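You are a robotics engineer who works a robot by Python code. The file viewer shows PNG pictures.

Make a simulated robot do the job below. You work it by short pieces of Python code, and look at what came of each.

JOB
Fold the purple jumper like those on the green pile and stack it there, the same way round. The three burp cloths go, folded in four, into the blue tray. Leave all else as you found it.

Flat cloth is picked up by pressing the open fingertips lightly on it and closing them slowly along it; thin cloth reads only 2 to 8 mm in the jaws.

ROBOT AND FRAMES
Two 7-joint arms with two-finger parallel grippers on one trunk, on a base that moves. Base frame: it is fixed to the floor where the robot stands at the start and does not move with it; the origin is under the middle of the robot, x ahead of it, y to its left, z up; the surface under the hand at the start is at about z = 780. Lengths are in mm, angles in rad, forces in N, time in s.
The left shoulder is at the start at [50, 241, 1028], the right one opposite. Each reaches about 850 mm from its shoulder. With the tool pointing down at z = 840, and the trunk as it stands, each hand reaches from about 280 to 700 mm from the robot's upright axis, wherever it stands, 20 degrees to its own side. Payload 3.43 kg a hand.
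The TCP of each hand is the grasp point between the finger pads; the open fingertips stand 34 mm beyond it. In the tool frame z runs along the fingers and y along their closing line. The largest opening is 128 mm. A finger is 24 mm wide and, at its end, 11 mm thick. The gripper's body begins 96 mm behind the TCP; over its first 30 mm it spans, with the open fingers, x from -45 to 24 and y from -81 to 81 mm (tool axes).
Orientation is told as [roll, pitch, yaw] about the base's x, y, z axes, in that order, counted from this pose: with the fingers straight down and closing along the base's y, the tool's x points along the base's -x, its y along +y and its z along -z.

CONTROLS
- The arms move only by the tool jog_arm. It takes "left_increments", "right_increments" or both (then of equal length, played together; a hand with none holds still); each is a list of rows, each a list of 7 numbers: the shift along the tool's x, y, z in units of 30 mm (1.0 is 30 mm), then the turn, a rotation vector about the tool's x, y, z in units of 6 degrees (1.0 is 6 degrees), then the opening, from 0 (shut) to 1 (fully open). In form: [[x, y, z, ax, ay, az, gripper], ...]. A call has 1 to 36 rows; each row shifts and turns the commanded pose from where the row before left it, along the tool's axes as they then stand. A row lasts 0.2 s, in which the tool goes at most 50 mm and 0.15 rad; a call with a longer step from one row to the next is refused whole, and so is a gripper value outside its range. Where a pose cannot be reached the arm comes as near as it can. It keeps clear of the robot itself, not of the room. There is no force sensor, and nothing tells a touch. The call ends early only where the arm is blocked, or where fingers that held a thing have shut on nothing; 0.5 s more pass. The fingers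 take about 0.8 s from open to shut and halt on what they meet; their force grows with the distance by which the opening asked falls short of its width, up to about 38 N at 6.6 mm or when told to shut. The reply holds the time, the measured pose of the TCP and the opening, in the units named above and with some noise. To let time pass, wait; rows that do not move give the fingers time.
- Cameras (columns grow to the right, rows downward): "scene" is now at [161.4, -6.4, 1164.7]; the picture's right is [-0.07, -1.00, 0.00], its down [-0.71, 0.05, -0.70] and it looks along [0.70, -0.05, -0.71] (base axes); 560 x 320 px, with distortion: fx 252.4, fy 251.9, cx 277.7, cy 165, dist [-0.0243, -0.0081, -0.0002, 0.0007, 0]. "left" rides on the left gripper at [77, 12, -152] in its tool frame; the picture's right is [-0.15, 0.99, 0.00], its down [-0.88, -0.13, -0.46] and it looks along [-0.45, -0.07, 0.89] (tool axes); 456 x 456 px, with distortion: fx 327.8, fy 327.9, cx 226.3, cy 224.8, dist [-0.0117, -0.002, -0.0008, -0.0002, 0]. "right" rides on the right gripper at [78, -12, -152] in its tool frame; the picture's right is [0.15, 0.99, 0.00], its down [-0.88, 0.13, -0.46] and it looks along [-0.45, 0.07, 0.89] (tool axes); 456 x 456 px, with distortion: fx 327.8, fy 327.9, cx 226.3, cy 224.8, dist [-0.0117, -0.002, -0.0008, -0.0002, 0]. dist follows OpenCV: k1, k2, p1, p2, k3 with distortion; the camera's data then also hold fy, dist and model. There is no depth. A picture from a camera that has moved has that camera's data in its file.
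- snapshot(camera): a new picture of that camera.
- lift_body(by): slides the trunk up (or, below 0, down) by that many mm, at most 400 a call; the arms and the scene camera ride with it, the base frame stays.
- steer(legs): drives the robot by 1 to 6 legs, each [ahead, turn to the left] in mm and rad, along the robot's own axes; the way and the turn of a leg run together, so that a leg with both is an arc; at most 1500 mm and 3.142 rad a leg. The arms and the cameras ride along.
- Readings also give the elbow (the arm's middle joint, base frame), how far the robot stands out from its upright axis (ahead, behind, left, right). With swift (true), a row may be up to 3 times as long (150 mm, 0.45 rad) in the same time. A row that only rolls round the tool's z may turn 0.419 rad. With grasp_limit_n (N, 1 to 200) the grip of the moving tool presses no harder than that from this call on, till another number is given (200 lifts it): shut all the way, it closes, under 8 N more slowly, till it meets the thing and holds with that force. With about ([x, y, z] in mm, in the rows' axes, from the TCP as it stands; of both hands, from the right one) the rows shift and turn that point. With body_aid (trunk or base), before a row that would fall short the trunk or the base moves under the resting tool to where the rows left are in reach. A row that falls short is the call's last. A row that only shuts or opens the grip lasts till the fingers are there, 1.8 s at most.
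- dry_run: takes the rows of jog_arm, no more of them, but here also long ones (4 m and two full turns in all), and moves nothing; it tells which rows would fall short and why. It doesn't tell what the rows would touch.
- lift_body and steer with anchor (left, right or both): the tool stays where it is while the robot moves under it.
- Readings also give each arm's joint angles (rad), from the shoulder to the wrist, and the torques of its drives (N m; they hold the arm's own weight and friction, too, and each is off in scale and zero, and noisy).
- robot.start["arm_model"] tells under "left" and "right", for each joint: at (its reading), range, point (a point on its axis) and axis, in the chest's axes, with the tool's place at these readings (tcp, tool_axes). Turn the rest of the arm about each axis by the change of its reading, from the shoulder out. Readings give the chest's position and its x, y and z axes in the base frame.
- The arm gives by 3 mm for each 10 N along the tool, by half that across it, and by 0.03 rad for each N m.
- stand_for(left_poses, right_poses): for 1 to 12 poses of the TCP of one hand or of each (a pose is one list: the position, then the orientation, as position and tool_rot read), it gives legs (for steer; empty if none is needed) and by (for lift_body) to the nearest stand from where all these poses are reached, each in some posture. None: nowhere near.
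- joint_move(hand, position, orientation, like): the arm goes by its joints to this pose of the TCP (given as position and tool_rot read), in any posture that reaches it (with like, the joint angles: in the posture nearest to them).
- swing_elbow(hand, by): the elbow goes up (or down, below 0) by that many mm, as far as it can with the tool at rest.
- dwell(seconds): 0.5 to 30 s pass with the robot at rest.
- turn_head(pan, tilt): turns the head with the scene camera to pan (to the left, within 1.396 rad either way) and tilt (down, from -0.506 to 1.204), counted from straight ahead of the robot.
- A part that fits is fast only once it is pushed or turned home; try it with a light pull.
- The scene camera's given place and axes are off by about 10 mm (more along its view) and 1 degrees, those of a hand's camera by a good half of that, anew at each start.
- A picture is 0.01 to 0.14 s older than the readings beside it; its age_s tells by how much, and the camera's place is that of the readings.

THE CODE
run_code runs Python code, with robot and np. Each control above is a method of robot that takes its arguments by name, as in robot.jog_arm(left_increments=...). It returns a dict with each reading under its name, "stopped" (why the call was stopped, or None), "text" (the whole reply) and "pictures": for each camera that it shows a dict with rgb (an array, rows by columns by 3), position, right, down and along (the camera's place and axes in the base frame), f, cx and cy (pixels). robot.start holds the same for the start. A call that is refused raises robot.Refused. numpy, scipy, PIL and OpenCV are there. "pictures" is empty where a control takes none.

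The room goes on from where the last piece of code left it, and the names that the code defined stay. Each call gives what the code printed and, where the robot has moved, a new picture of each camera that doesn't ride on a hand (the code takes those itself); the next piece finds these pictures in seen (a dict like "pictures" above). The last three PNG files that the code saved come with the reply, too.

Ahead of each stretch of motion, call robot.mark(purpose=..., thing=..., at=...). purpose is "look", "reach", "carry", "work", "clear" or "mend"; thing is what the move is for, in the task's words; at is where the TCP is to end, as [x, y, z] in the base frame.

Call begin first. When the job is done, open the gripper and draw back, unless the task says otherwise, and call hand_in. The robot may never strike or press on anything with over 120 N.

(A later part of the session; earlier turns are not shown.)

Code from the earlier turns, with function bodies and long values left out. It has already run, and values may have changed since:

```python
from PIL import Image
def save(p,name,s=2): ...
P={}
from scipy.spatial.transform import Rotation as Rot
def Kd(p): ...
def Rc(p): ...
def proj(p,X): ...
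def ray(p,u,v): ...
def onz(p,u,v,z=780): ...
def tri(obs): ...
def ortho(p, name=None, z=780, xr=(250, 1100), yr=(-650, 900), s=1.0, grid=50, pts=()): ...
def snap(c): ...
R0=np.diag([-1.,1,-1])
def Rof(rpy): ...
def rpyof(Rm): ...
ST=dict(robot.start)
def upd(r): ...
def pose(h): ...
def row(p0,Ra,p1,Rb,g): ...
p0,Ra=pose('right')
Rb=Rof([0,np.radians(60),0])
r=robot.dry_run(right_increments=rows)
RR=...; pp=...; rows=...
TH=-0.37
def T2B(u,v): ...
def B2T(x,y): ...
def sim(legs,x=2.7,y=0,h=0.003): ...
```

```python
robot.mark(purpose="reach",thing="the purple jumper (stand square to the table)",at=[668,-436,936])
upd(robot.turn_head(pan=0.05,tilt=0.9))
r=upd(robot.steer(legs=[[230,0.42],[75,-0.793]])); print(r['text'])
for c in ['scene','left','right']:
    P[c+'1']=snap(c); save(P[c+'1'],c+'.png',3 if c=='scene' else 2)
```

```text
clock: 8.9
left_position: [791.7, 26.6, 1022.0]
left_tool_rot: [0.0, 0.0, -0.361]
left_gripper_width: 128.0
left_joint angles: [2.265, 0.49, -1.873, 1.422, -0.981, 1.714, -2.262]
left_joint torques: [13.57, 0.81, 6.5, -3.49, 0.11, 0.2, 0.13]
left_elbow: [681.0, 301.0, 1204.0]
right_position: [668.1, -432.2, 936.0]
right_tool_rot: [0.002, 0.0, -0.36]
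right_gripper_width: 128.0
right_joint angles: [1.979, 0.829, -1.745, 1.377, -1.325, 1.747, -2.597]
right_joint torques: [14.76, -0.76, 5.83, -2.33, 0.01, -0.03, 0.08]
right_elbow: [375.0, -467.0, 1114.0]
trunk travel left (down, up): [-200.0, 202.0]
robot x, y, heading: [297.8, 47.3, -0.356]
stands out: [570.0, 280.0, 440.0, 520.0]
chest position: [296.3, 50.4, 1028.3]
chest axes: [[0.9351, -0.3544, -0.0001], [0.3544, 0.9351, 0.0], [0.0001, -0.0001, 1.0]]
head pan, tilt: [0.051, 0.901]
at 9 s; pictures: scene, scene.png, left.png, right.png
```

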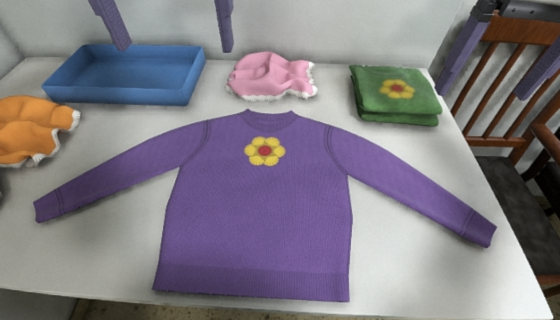

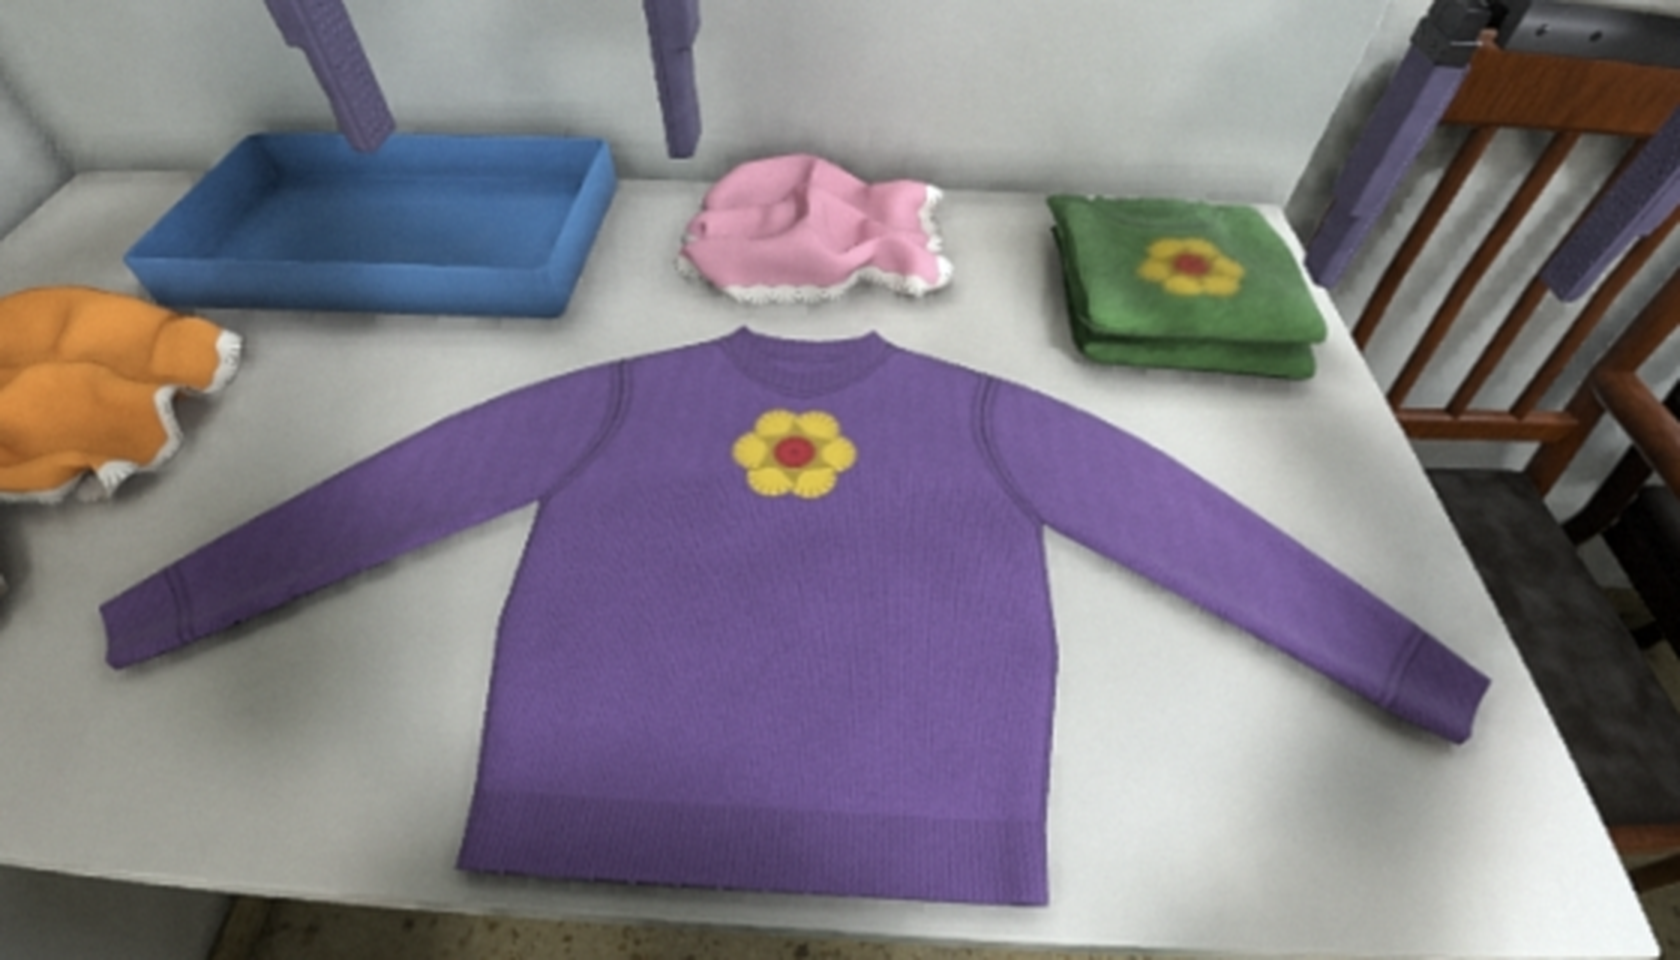

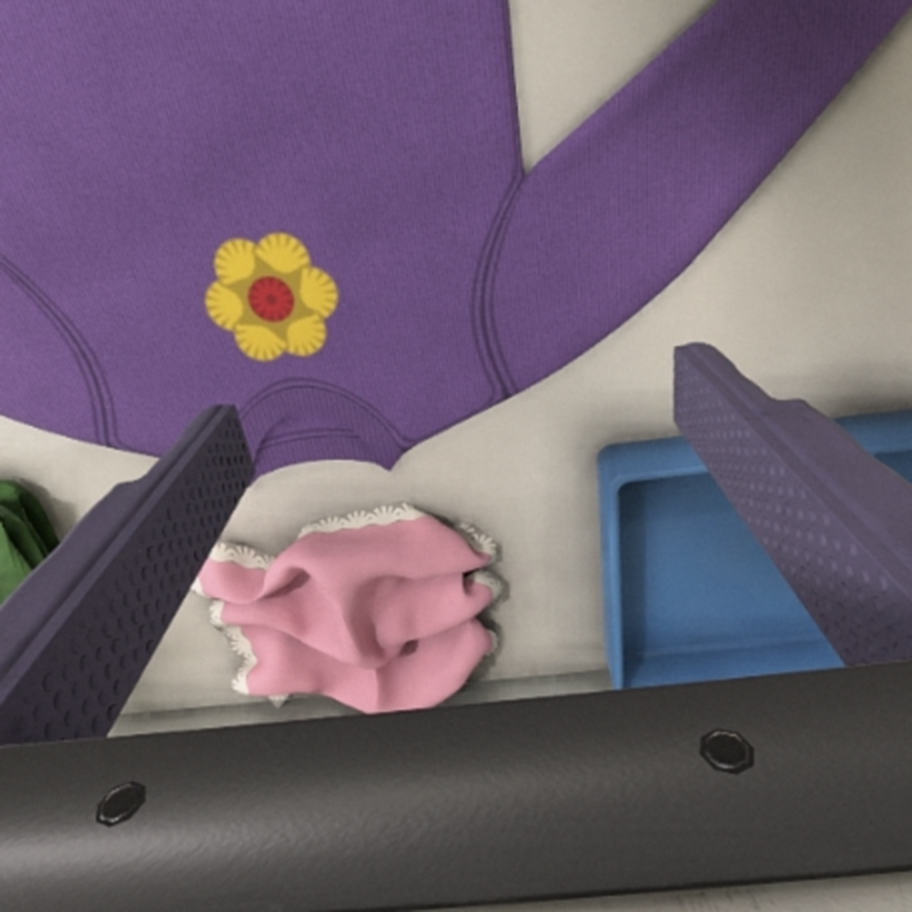

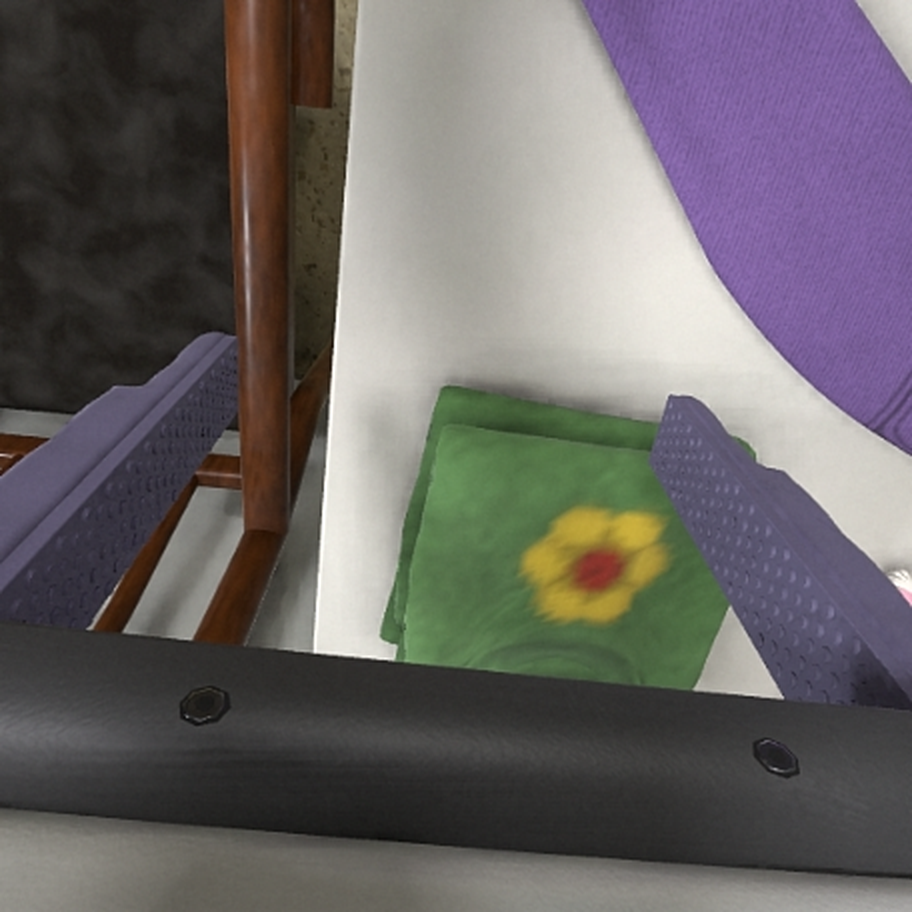

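```python
from scipy.optimize import least_squares
def redc(p,u,v,rad=14):
    im=p['rgb'].astype(float); m=(im[...,0]>1.8*im[...,1])&(im[...,0]>90)&(im[...,0]>1.6*im[...,2])
    yy,xx=np.nonzero(m); k=(xx-u)**2+(yy-v)**2<rad**2; return xx[k].mean(),yy[k].mean()
raw={'scene':(3,dict(fl=(860,310),hL=(591,467),hR=(953,550),cRo=(1338,508),cRi=(1299,537),aR=(1024,374),aL=(684,310),cLo=(406,321),cLi=(410,351),nL=(847,241),nR=(941,257),tFR=(1422,683),tFL=(8,348),tBR=(1300,222),tBL=(420,108),gf=(1186,231))),
'left':(2,dict(fl=(218,665),hL=(453,413),hR=(25,324),aL=(421,657),aR=(16,582),cLi=(721,577),cLo=(739,622))),
'right':(2,dict(cRo=(310,210),cRi=(412,168),aR=(617,557))),
'sl':(3,dict(hL=(1277,488),hR=(1630,889),cLo=(1203,257),cLi=(1187,283),aL=(1481,407),tFL=(920,120),tBL=(1335,70))),
'scene1':(3,dict(fl=(794,452),hL=(457,867),hR=(1048,905),cLo=(100,607),cLi=(108,666),cRo=(1491,682),cRi=(1468,741),aL=(540,499),aR=(1043,523),nL=(744,326),nR=(874,331),tFR=(1660,953),tBR=(1283,207),tBL=(77,173),gf=(1190,264))),
'left1':(2,dict(fl=(270,298),aL=(524,176),nL=(391,470))),
'right1':(2,dict(gf=(597,568)))}
OBS=[]
for k,(s,d) in raw.items():
    for n,(U,V) in d.items():
        u,v=(U+.5)/s-.5,(V+.5)/s-.5
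        if n in('fl','gf') and not(k=='scene' and n=='gf'): u,v=redc(P[k],u,v)
        OBS.append((k,n,u,v))
for h in('left','right'):
    pp,RR=pose(h)
    print(h,np.round(proj(P[h+'1'],[pp+RR@np.array([x,y,34]) for y in(-64,64) for x in(12,-12)])*2))
    print(np.round(proj(P['scene1'],[pp+RR@np.array([x,y,34]) for y in(-64,64) for x in(12,-12)])*3))
def crop(p,u0,v0,u1,v1,s,name):
    im=Image.fromarray(p['rgb'][v0:v1,u0:u1]).resize(((u1-u0)*s,(v1-v0)*s),Image.BICUBIC); im.save(name)
crop(P['left1'],80,150,400,270,5,'a.png');crop(P['right1'],80,150,400,270,5,'b.png');crop(P['scene1'],330,45,560,135,7,'c.png')
```

```text
left [[243. 386.]
 [265. 455.]
 [665. 326.]
 [665. 401.]]
[[672. 174.]
 [682. 146.]
 [384. 169.]
 [406. 143.]]
right [[244. 333.]
 [244. 407.]
 [666. 392.]
 [644. 460.]]
[[1567.  309.]
 [1544.  283.]
 [1341.  298.]
 [1325.  272.]]
at 9 s; pictures: a.png, b.png, c.png
```

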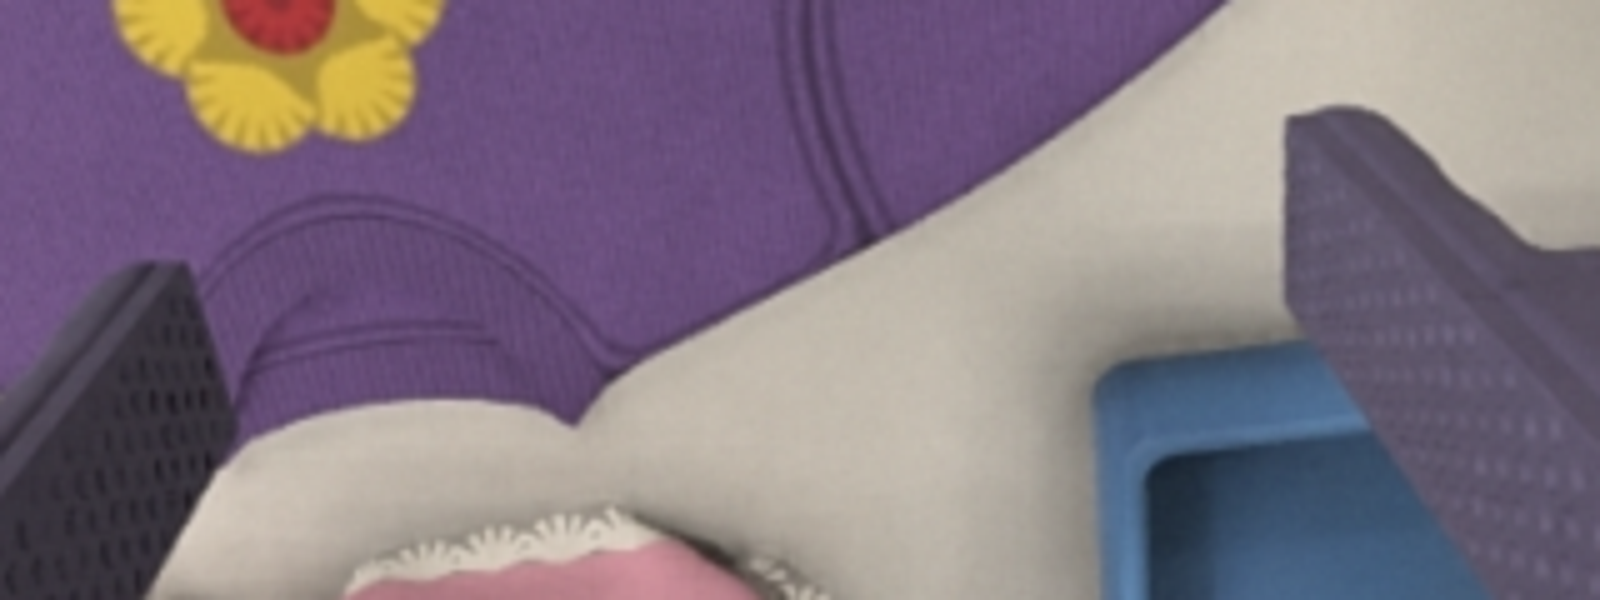

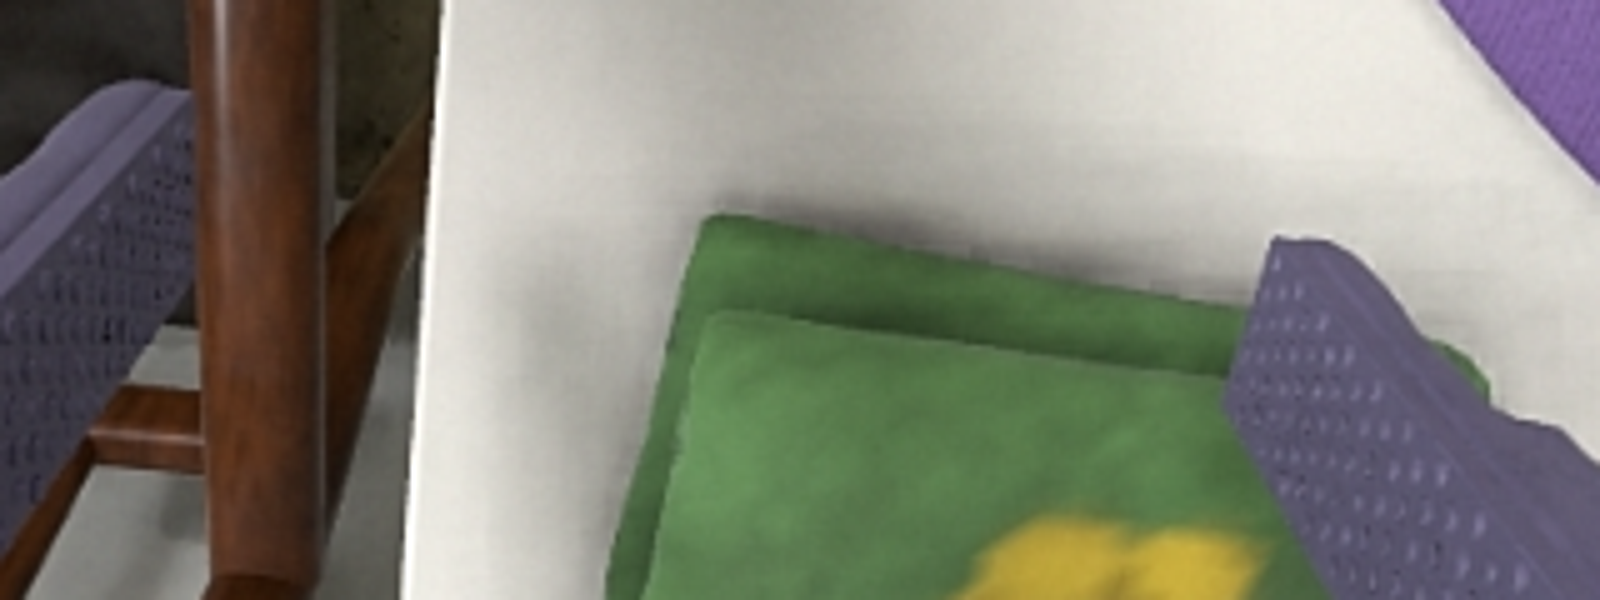

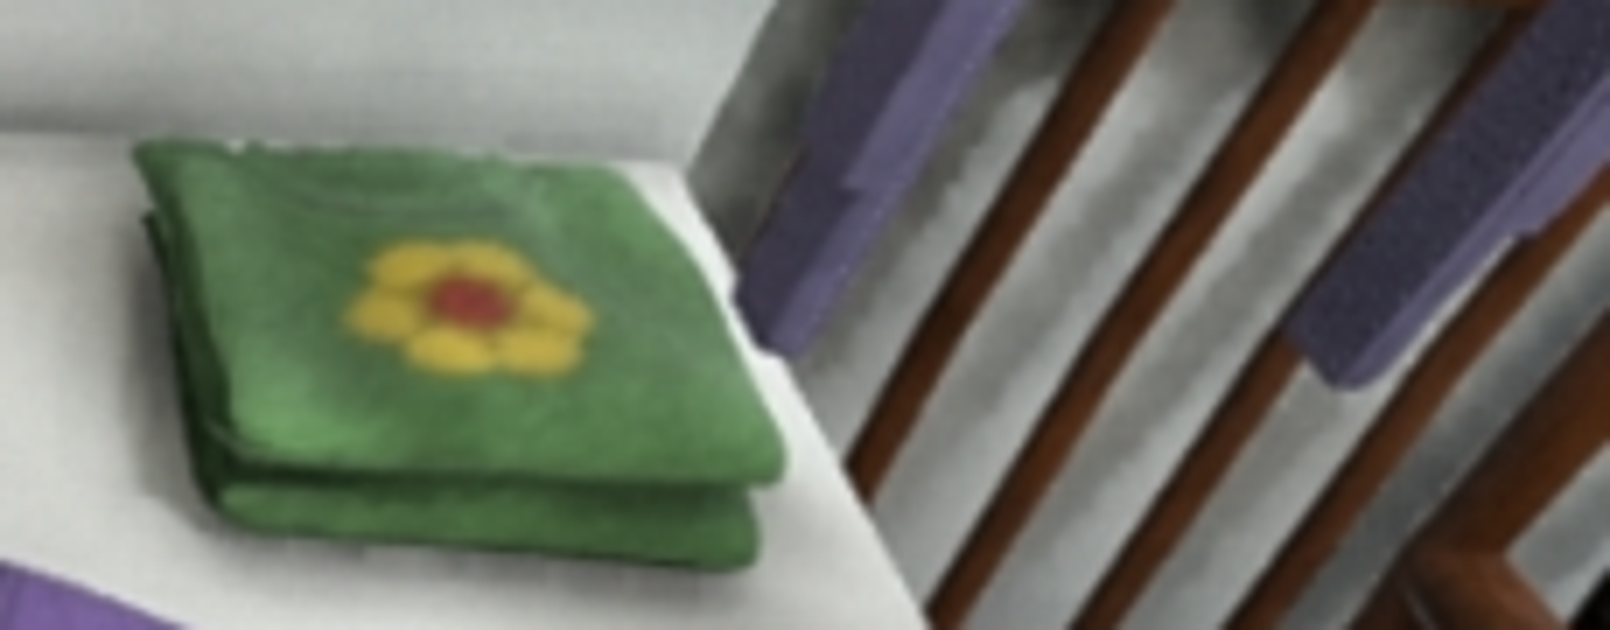

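```python
CAL={c:np.zeros(6) for c in('scene','left','right')}
def camof(k): return 'left' if k.startswith('left') else 'right' if k.startswith('right') else 'scene'
def corr(p,c,x=None):
    x=CAL[c] if x is None else x
    q=dict(p); M=Rc(p); u_,s_,vt=np.linalg.svd(M); M=u_@vt
    q['position']=np.array(p['position'])+M.T@x[:3]
    M2=Rot.from_rotvec(np.radians(x[3:])).as_matrix()@M
    q['right'],q['down'],q['along']=M2; return q
PO1={h:pose(h) for h in('left','right')}
FT=[('left1','left',(1,-1),117.6,202.2),('left1','left',(-1,-1),127.2,235.2),('left1','left',(1,1),337,173.2),('left1','left',(-1,1),337,209.6),
('right1','right',(1,1),334.8,197.2),('right1','right',(-1,1),324.6,229.6),('right1','right',(1,-1),118.8,168.3),('right1','right',(-1,-1),118.8,204.8),
('scene1','right',(1,-1),330+1335/7-.5,45+388/7-.5),('scene1','right',(-1,-1),330+1285/7-.5,45+338/7-.5),
('scene1','left',(1,1),372/3-.33,152/3-.33),('scene1','left',(-1,1),396/3-.33,130/3-.33),('scene1','left',(1,-1),668/3-.33,157/3-.33)]
names=sorted({o[1] for o in OBS})
X0={n:tri([(P[k],u,v) for k,m,u,v in OBS if m==n])[0] for n in names}
def res(x,verbose=False):
    cal={c:x[6*i:6*i+6] for i,c in enumerate(('scene','left','right'))}
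    zt,tz,hy,hx=x[18:22]; X={n:x[22+3*i:25+3*i] for i,n in enumerate(names)}
    Q={k:corr(P[k],camof(k),cal[camof(k)]) for k in raw}
    r=[]
    for k,n,u,v in OBS:
        e=proj(Q[k],X[n])[0]-[u,v]; r+=list(e/0.7)
        if verbose and np.abs(e).max()>1: print(k,n,e.round(1))
    for k,h,(sx,sy),u,v in FT:
        pp,RR=PO1[h]; e=proj(Q[k],pp+RR@np.array([sx*hx,sy*hy,tz]))[0]-[u,v]; r+=list(e/1.0)
        if verbose: print(k,h,e.round(1))
    r+=list(cal['scene']/[6,6,10,.7,.7,.7])+list(cal['left']/[4,4,5,.4,.4,.4])+list(cal['right']/[4,4,5,.4,.4,.4])
    r+=[(zt-780)/5,(tz-33)/3,(hy-64.5)/1.5,(hx-12)/1]
    for n in names:
        if n[0]=='t': r.append((X[n][2]-zt)/1)
        elif n!='gf': r.append((X[n][2]-zt-4)/2.5)
    return np.array(r)
x0=np.r_[np.zeros(18),780,33,64,12,np.concatenate([X0[n] for n in names])]
sol=least_squares(res,x0,loss='soft_l1'); x=sol.x; res(x,True)
print(x[:18].reshape(3,6).round(2),x[18:22].round(1))
for i,c in enumerate(('scene','left','right')): CAL[c]=x[6*i:6*i+6]
XF={n:x[22+3*i:25+3*i] for i,n in enumerate(names)}
d=XF['tFL']-XF['tFR']; print('angle',-np.arctan2(d[0],d[1])); d=XF['tBL']-XF['tBR']; print(-np.arctan2(d[0],d[1]))
for n in names: print(n,B2T(*XF[n][:2]).round(1),XF[n][2].round(1))
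```

```text
scene1 cLi [1.3 0.5]
scene1 cRi [-1.1  0.7]
left1 left [-0.5  0.1]
left1 left [0.5 0.3]
left1 left [ 0.3 -0.3]
left1 left [-0.1 -0.4]
right1 right [-0.1 -0.2]
right1 right [-0.2  0.2]
right1 right [-0.1  0.4]
right1 right [ 0.3 -0.4]
scene1 right [-0.4 -0.3]
scene1 right [-0.4 -1.7]
scene1 left [0.9 0.1]
scene1 left [ 0.1 -1.2]
scene1 left [1.4 0.4]
[[-0.83 -0.34 -2.94  0.94 -0.5   0.15]
 [-0.01 -4.25  1.8  -0.16 -0.04  0.4 ]
 [-0.24 -0.12 -2.23  0.13 -0.09 -0.5 ]] [782.2  32.1  65.7  11.6]
angle -0.3657238063098607
-0.36766762600409963
aL [683.1 355.1] 785.0
aR [682.5  45.6] 784.4
cLi [555.3 554.3] 786.6
cLo [590.4 583.7] 787.9
cRi [ 556.6 -153.9] 787.8
cRo [ 593.4 -184.9] 786.2
fl [730.1 200.6] 786.7
gf [887.4 -72.4] 831.8
hL [473.5 332.1] 785.7
hR [473.8  67.4] 787.9
nL [854.3 250.3] 784.5
nR [852.7 151.5] 785.4
tBL [1052.9  935.7] 782.3
tBR [1055.6 -214.6] 782.4
tFL [456.6 927.3] 782.1
tFR [ 461.5 -213.4] 781.9
at 9 s; pictures: none, as the robot has not moved
```

```python
TH=-0.3667; ZT=782.
RT=Rot.from_euler('z',TH).as_matrix()   # table->base
def toT(p,c):
    q=corr(p,c)
    for k in('position','right','down','along'): q[k]=RT.T@np.array(q[k])
    return q
def cam(c): return toT(snap(c),c)
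def poseT(h):
    p_,R_=pose(h); return RT.T@p_,RT.T@R_
Q={k:toT(P[k],camof(k)) for k in raw}
ortho(Q['scene1'],'o1.png',z=785,xr=(420,1150),yr=(-260,800),s=1.4)
ortho(Q['scene1'],'o2.png',z=830,xr=(750,1080),yr=(-230,80),s=3,grid=20)
ortho(Q['left1'],'o3.png',z=790,xr=(650,1100),yr=(0,600),s=2)
print(tri([(Q['scene1'],330+783/7,45+470/7),(Q['right1'],80+712/5,150+315/5)]))
print(tri([(Q['scene1'],330+755/7,45+560/7),(Q['right1'],80+712/5,150+217/5)]))
print('tray',tri([(Q['scene1'],548/3,266/3),(Q['left1'],618/2,485/2),(Q['scene'],718/3,183/3)]))
print('tray',tri([(Q['scene1'],126/3,260/3),(Q['scene'],453/3,146/3)]))
print('tray',tri([(Q['scene1'],606/3,139/3),(Q['scene'],778/3,117/3)]))
print(poseT('left')[0],poseT('right')[0],RT.T@ST['chest position'])
```

```text
(array([ 826.58303715, -159.85321148,  820.24744238]), [array([0. , 0.1]), array([0.1, 0.2])])
(array([ 817.62304535, -161.55106979,  793.48089858]), [array([-0.2, -0.2]), array([-0.3, -0.5])])
tray (array([866.90490464, 390.61635074, 820.86276605]), [array([-0.9,  0.6]), array([-1.2,  1.1]), array([ 0.1, -0.1])])
tray (array([852.18209375, 704.75619279, 829.4132781 ]), [array([0., 0.]), array([-0., -0.])])
tray (array([1039.46924107,  385.48258956,  829.07842508]), [array([-0.,  0.]), array([ 0., -0.])])
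[ 729.52722025  308.68509021 1022.        ] [ 778.64137083 -163.92701312  936.        ] [ 258.53041751  153.28363651 1028.3       ]
at 9 s; pictures: o1.png, o2.png, o3.png
```

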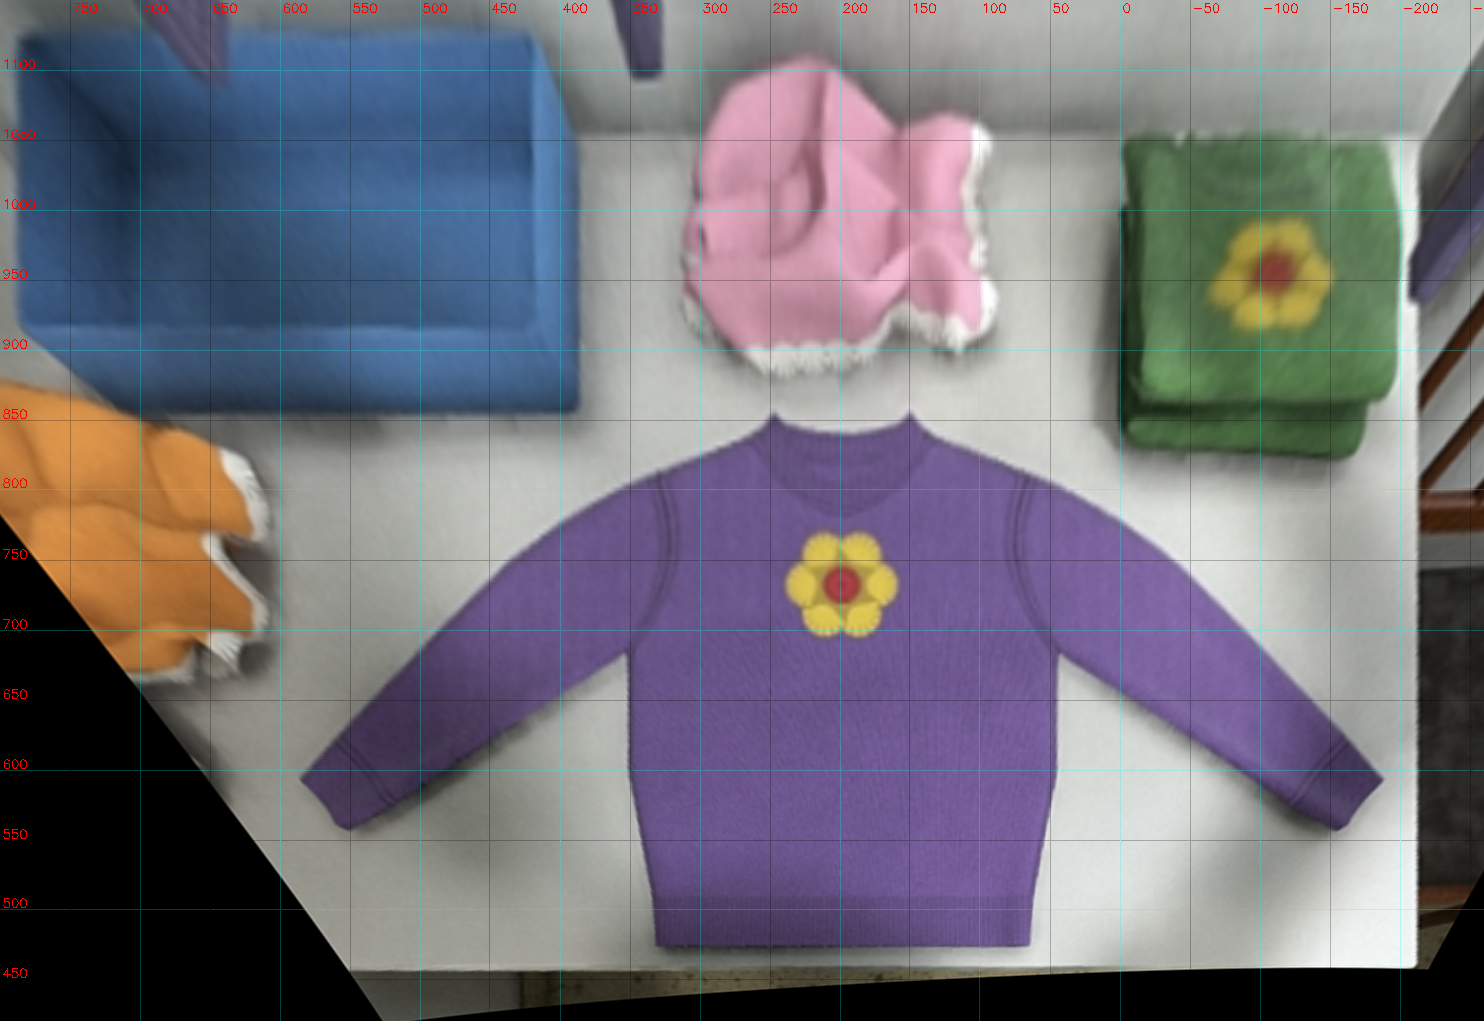

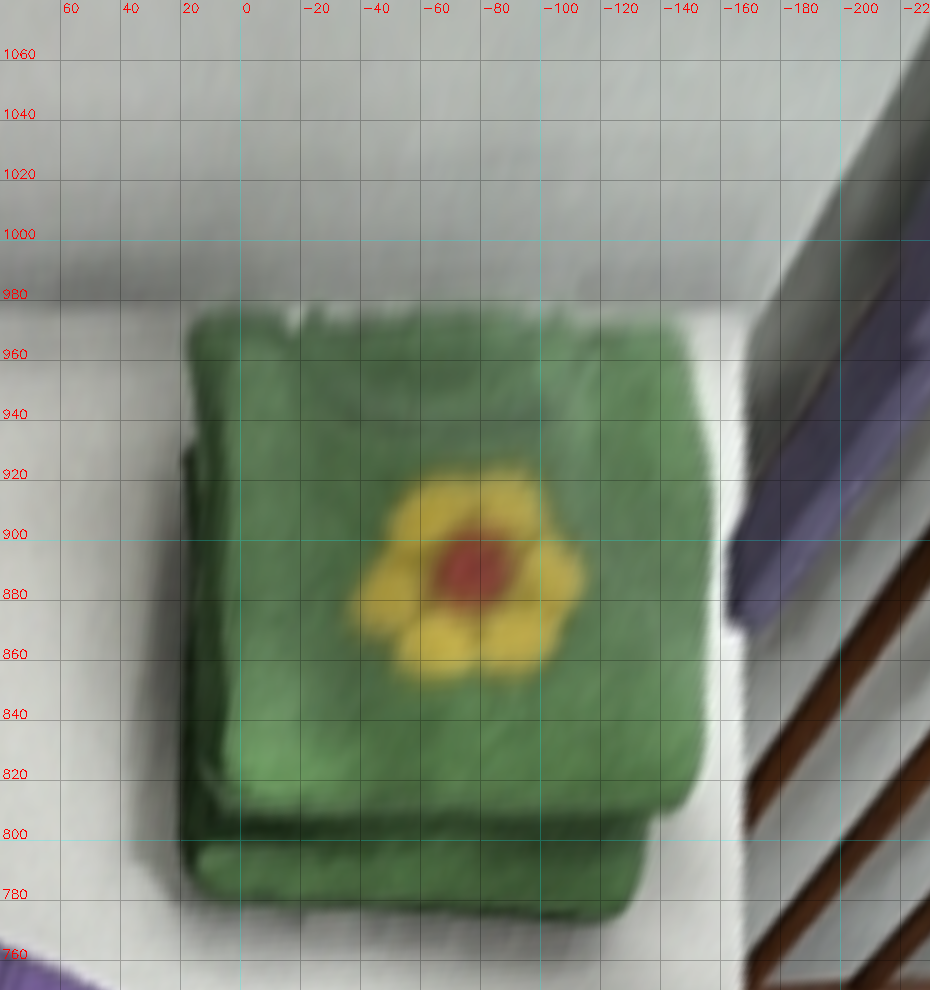

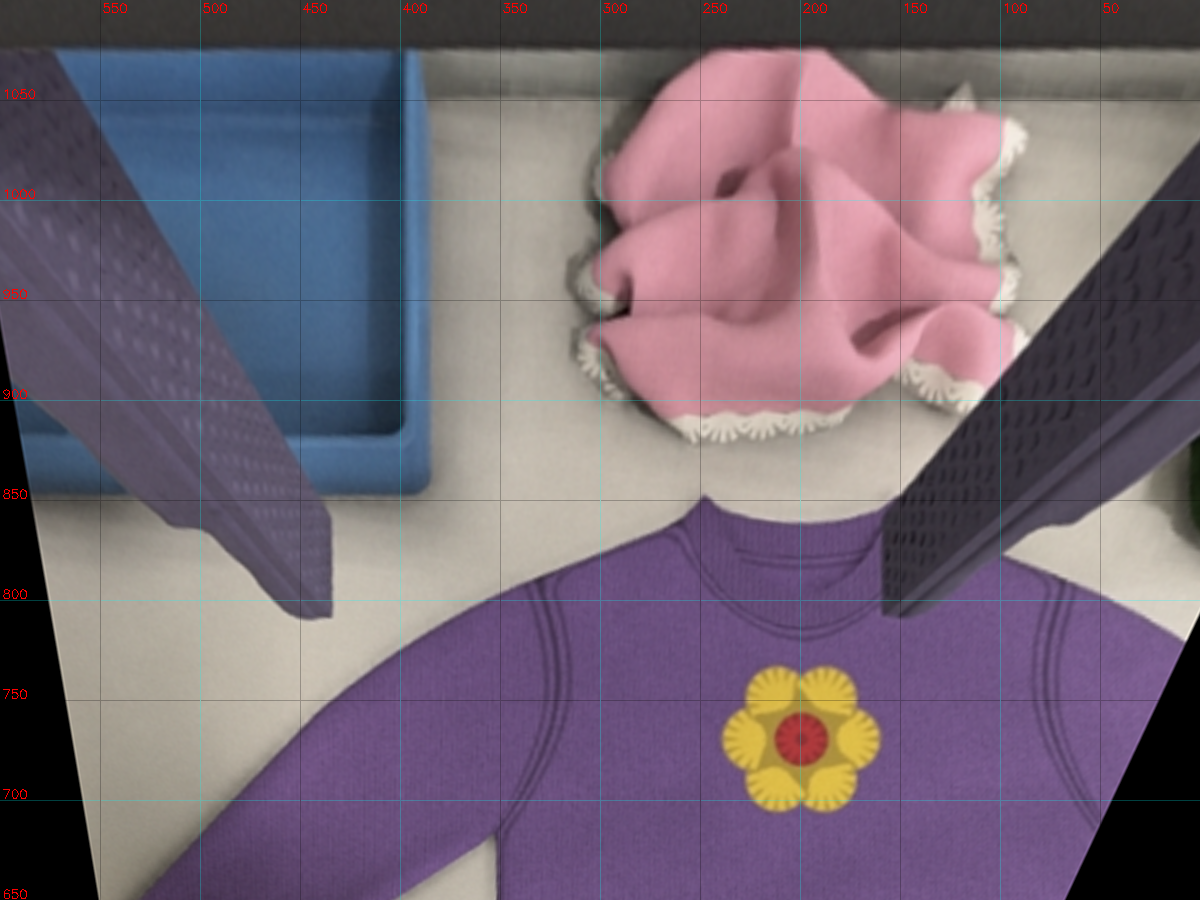

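```python
from scipy.spatial.transform import Slerp
from scipy.interpolate import PchipInterpolator
def ori(psi,fwd=0,side=0):
    # table frame. psi: yaw deg; fwd>0: fingers lean toward +u; side>0: fingers lean toward +v
    return (Rot.from_euler('x',side,degrees=True)*Rot.from_euler('y',-fwd,degrees=True)*Rot.from_euler('z',psi,degrees=True)).as_matrix()@R0
CMD={}; G={'left':1.,'right':1.}
def mark(purpose,thing,at): robot.mark(purpose=purpose,thing=thing,at=[float(a) for a in RT@np.array(at,float)])
# state per hand: [u,v,z,psi,fwd,side,opening mm]
def sync(h,psi=None):
    p_,R_=poseT(h); CMD[h]=(p_,R_)
CUR={}
for h in('left','right'):
    sync(h); M=CMD[h][1]@R0
    CUR[h]=np.r_[CMD[h][0],np.degrees(np.arctan2(M[1,0],M[0,0])),0,0,128]
print(CUR)
def samples(h,wps,start=None):
    # wps: list of (n_rows, state); smooth (pchip) through them
    t=[0];Y=[CUR[h] if start is None else start]
    for n,s in wps:
        s=np.array([Y[-1][i] if (i>=len(s) or s[i] is None) else s[i] for i in range(7)],float)
        t.append(t[-1]+n);Y.append(s)
    return PchipInterpolator(t,np.array(Y))(np.arange(1,t[-1]+1))
def mkrows(S_,p0,Ra):
    rows=[]
    for s in S_:
        Rb=ori(*s[3:6]); rows.append(row(p0,Ra,s[:3],Rb,float(np.clip(s[6]/128,0,1)))); p0,Ra=s[:3],Rb
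    return rows
def chk(rows):
    a=np.array(rows); return round(np.linalg.norm(a[:,:3],axis=1).max()*30,1),round(np.linalg.norm(a[:,3:6],axis=1).max()*np.radians(6),3)
def dry(L=None,R=None):
    # straight hops between the given states
    kw={}
    for h,w in(('left',L),('right',R)):
        if w: kw[h+'_increments']=mkrows(samples(h,[(1,s) for s in w]),*CMD[h])
    print(robot.dry_run(**kw)['text'])
def rep():
    for h in('left','right'):
        p_,R_=poseT(h); e=Rot.from_matrix(R_@CMD[h][1].T).as_rotvec()
        print(h,p_.round(1),'err',(p_-CMD[h][0]).round(1),np.degrees(e).round(1),'w',ST[h+'_gripper_width'],'q',ST[h+'_joint angles'],'tq',ST[h+'_joint torques'][:4],'elb',(RT.T@ST[h+'_elbow']).round())
    print('chest',(RT.T@ST['chest position']).round(1),'t',ST['clock'])
def go(L=None,R=None,test=False,quiet=False,**kw):
    SS={h:samples(h,w) for h,w in(('left',L),('right',R)) if w}
    n=max(len(s) for s in SS.values())
    SS={h:np.vstack([s]+[s[-1:]]*(n-len(s))) for h,s in SS.items()}
    RW={h:mkrows(s,*CMD[h]) for h,s in SS.items()}
    lim={h:chk(r) for h,r in RW.items()}
    k=3 if kw.get('swift') else 1
    if test or any(a>50*k or b>0.15*k for a,b in lim.values()):
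        print('rows',n,lim)
        if not test: raise Exception('step too long')
    d=robot.dry_run(**{h+'_increments':r[:36] for h,r in RW.items()})
    short=any('short' in k_ and v for k_,v in d.items())
    if test: print(d['text']); return
    if short and not kw.pop('force',False): print(d['text']); raise Exception('falls short')
    kw.pop('force',None)
    for i in range(0,n,36):
        r=upd(robot.jog_arm(**{h+'_increments':rw[i:i+36] for h,rw in RW.items()},**kw))
        j=min(i+36,n)-1
        for h in SS: CUR[h]=SS[h][j].copy(); CMD[h]=(CUR[h][:3].copy(),ori(*CUR[h][3:6]))
        if r['stopped']:
            print('STOPPED',r['stopped']); print(r['text'][:600]); rep(); raise Exception('stopped')
    if not quiet: rep()
    return r
mark('reach','the purple jumper (raise the trunk to lift it by the shoulders)',CUR['left'][:3])
r=upd(robot.lift_body(by=150,anchor='both')); print(r['stopped']); rep()
dry(L=[[790,320,860,100,0,0,50],[790,320,816],[810,320,1000,100,10],[840,320,1170,95,20],[700,320,990,90,10],[600,320,880,90,0],[530,320,825],[500,320,825]],
    R=[[790,80,860,-100,0,0,50],[790,80,816],[810,80,1000,-100,10],[840,80,1170,-95,20],[700,80,990,-90,10],[600,80,880,-90,0],[530,80,825],[500,80,825]])
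```

```text
{'left': array([7.29527220e+02, 3.08685090e+02, 1.02200000e+03, 3.26585943e-01,
       0.00000000e+00, 0.00000000e+00, 1.28000000e+02]), 'right': array([ 7.78641371e+02, -1.63927013e+02,  9.36000000e+02,  3.83881723e-01,
        0.00000000e+00,  0.00000000e+00,  1.28000000e+02])}
None
left [ 729.4  308.7 1020.8] err [-0.1  0.1 -1.2] [-0.   0.1  0. ] w 128.0 q [2.072, 0.562, -1.995, 1.674, -1.162, 1.401, -2.155] tq [14.03, 1.16, 6.68, -3.12] elb [ 549.  545. 1300.]
right [ 778.5 -164.   934.8] err [-0.1 -0.  -1.2] [-0.   0.  -0.1] w 128.0 q [1.742, 0.881, -1.841, 1.492, -1.45, 1.442, -2.555] tq [15.07, 1.69, 6.55, -1.37] elb [ 520. -314. 1207.]
chest [ 258.5  153.3 1176. ] t 11.6
every row is in reach
at 12 s; pictures: scene
```

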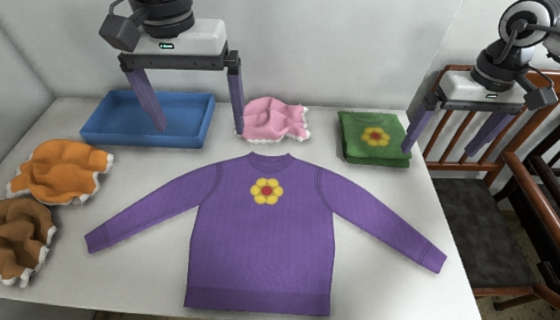

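```python
for h in('left','right'): sync(h); CUR[h][:3]=CMD[h][0]
mark('reach','the purple jumper, by both shoulders',[784,318,835])
go(L=[(18,[784,318,835,102,0,0,46])],R=[(11,[780,20,885,-65,0,0,70]),(8,[784,82,835,-102,0,0,46])])
def look(*cs,s=2):
    out=[]
    for c in cs:
        Q[c[0]]=cam(c); save(Q[c[0]],c+'.png',3 if c=='scene' else s)
look('scene','left','right')
```

```text
left [784.2 317.9 836.6] err [ 0.2 -0.1  1.6] [ 0.  -0.2 -0.1] w 45.5 q [1.723, 0.419, -2.173, 1.393, -1.314, 1.073, -0.501] tq [16.03, 1.55, 5.82, -1.97] elb [ 595.  507. 1211.]
right [784.5  82.  836.4] err [0.5 0.  1.4] [ 0.   0.2 -0. ] w 45.0 q [1.546, 0.258, -1.892, 1.264, -1.489, 1.255, -0.363] tq [16.36, 2.76, 5.75, -1.5] elb [ 614. -148. 1165.]
chest [ 258.5  153.4 1178.1] t 16.1
at 16 s; pictures: scene, scene.png, left.png, right.png
```

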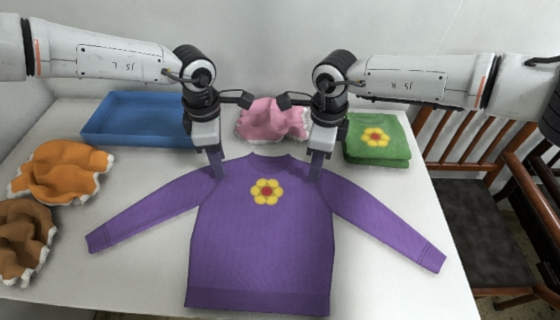

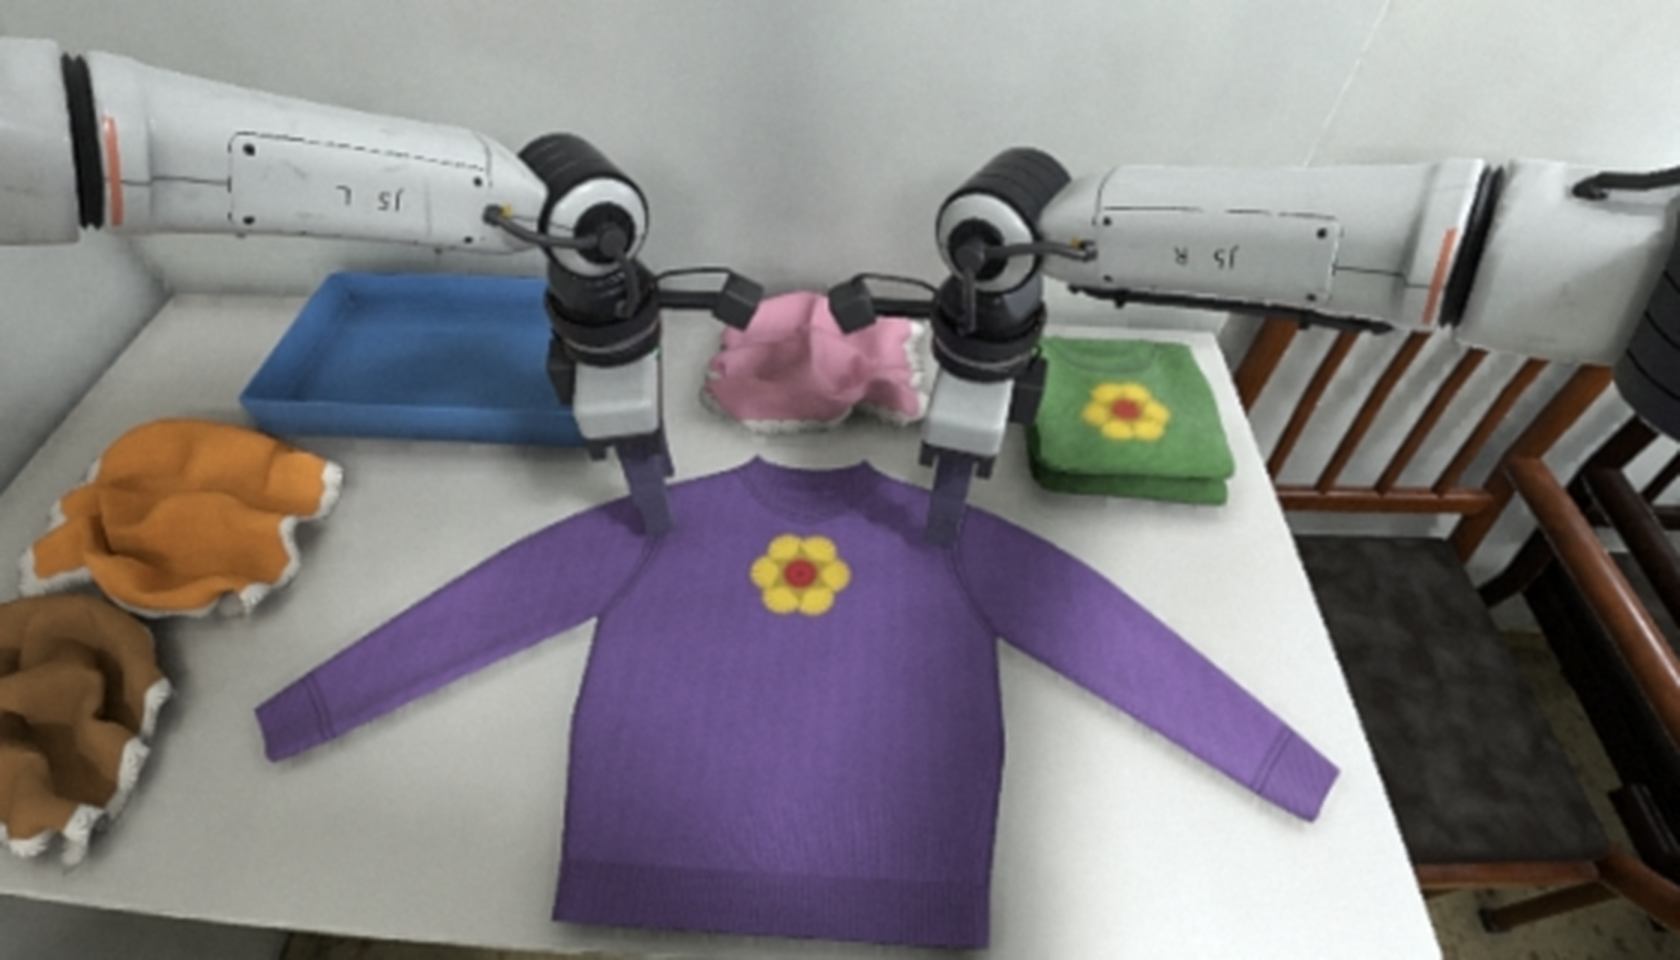

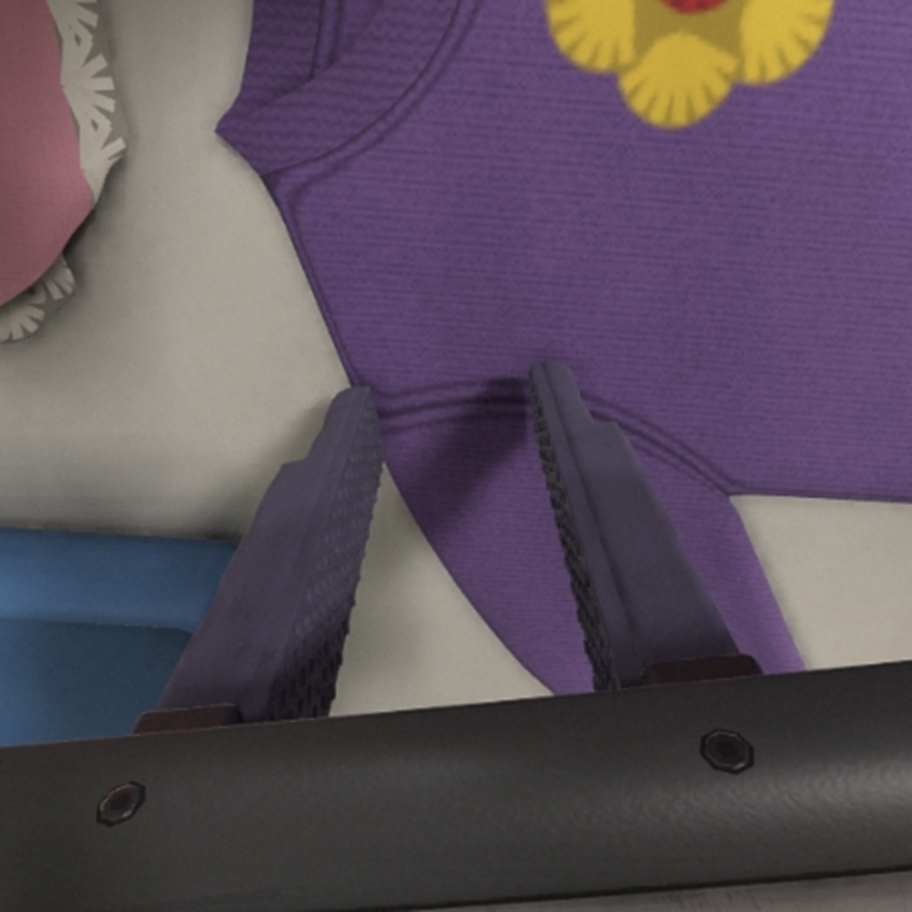

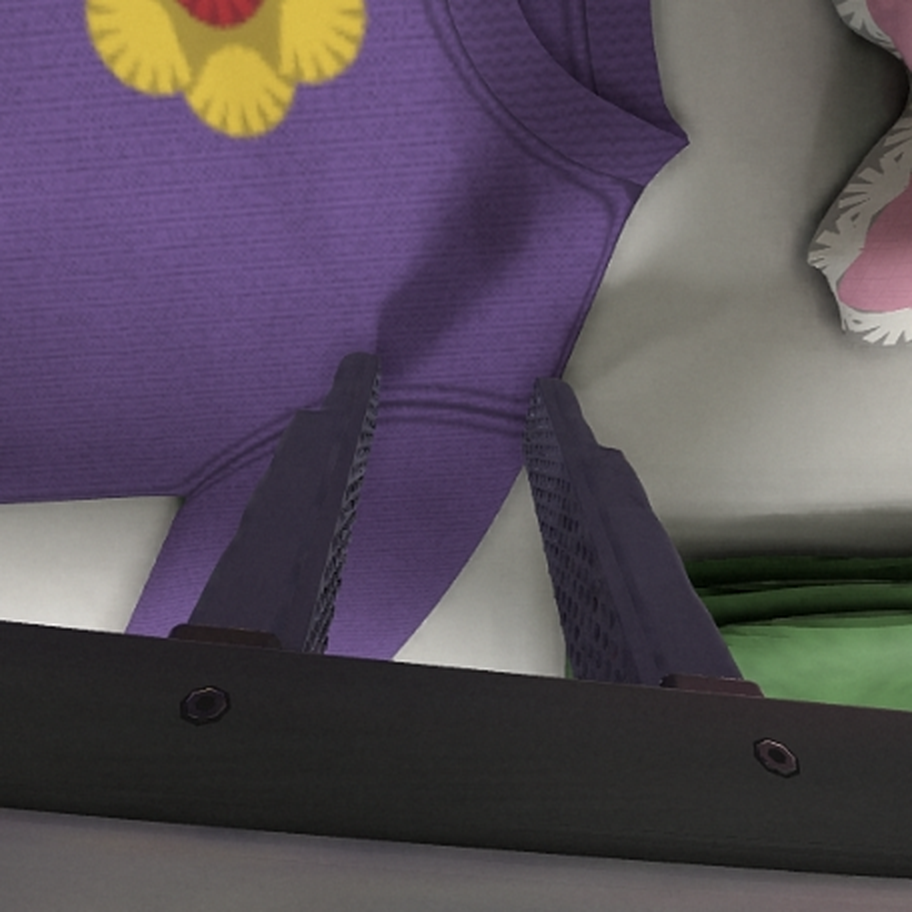

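```python
def U(x,s=2): return (x+.5)/s-.5
print(tri([(Q['l'],U(214),U(131)),(Q['left1'],U(391),U(470)),(Q['scene1'],U(744,3),U(326,3))]))
print(tri([(Q['l'],U(730),U(494)),(Q['left1'],U(524),U(176)),(Q['left'],U(421),U(657))]))
print(tri([(Q['r'],U(690),U(143)),(Q['scene1'],U(874,3),U(331,3))]))
print(tri([(Q['r'],U(185),U(497)),(Q['right'],U(617),U(557))]))
for h in('left','right'):
    CUR[h][2]+=1.4; CMD[h]=(CUR[h][:3].copy(),CMD[h][1])
go(L=[(4,[782,318,817])],R=[(4,[782,82,817])])
```

```text
(array([858.16349184, 246.11809406, 780.88934634]), [array([1.6, 4.5]), array([-0.7,  0.8]), array([0.6, 0.2])])
(array([684.37544715, 352.04627746, 784.29454945]), [array([-1.1,  3.2]), array([-0.6,  0.2]), array([-0.8, -0.9])])
(array([858.39010902, 148.75025935, 781.51428966]), [array([ 0. , -0.5]), array([ 0.1, -0. ])])
(array([682.49552993,  42.57189383, 784.2639668 ]), [array([-0.7, -0.3]), array([-0.4,  0.1])])
left [782.6 318.  817.2] err [0.6 0.  0.2] [ 0.  -0.1 -0.1] w 45.5 q [1.684, 0.41, -2.182, 1.375, -1.333, 1.044, -0.499] tq [14.94, 0.79, 5.96, -2.37] elb [ 597.  505. 1200.]
right [782.2  81.9 817.6] err [ 0.2 -0.1  0.6] [ 0.   0.2 -0. ] w 45.0 q [1.515, 0.253, -1.904, 1.251, -1.51, 1.225, -0.361] tq [16.54, 2.63, 5.47, -1.07] elb [ 614. -146. 1154.]
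chest [ 258.4  153.2 1178.1] t 17.3
at 17 s; pictures: scene
```

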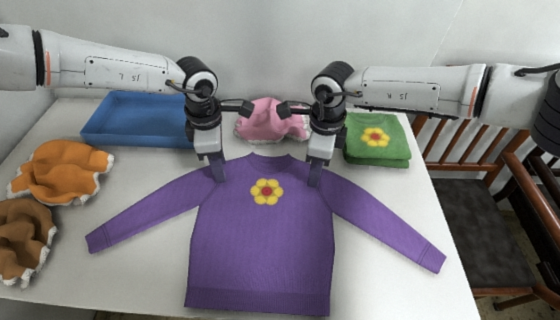

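```python
go(L=[(1,[782,318,814])],R=[(1,[782,82,814])])
look('left','right')
```

```text
left [782.6 318.  816.5] err [0.6 0.  2.5] [ 0.  -0.2 -0.2] w 45.5 q [1.681, 0.408, -2.182, 1.372, -1.333, 1.042, -0.501] tq [13.24, 0.47, 5.74, -2.1] elb [ 598.  504. 1199.]
right [782.3  82.  816.7] err [0.3 0.  2.7] [ 0.1  0.1 -0. ] w 45.0 q [1.511, 0.251, -1.904, 1.246, -1.51, 1.222, -0.363] tq [13.78, 1.66, 4.31, -1.62] elb [ 614. -145. 1154.]
chest [ 257.6  153.2 1178.3] t 17.7
at 18 s; pictures: scene, left.png, right.png
```

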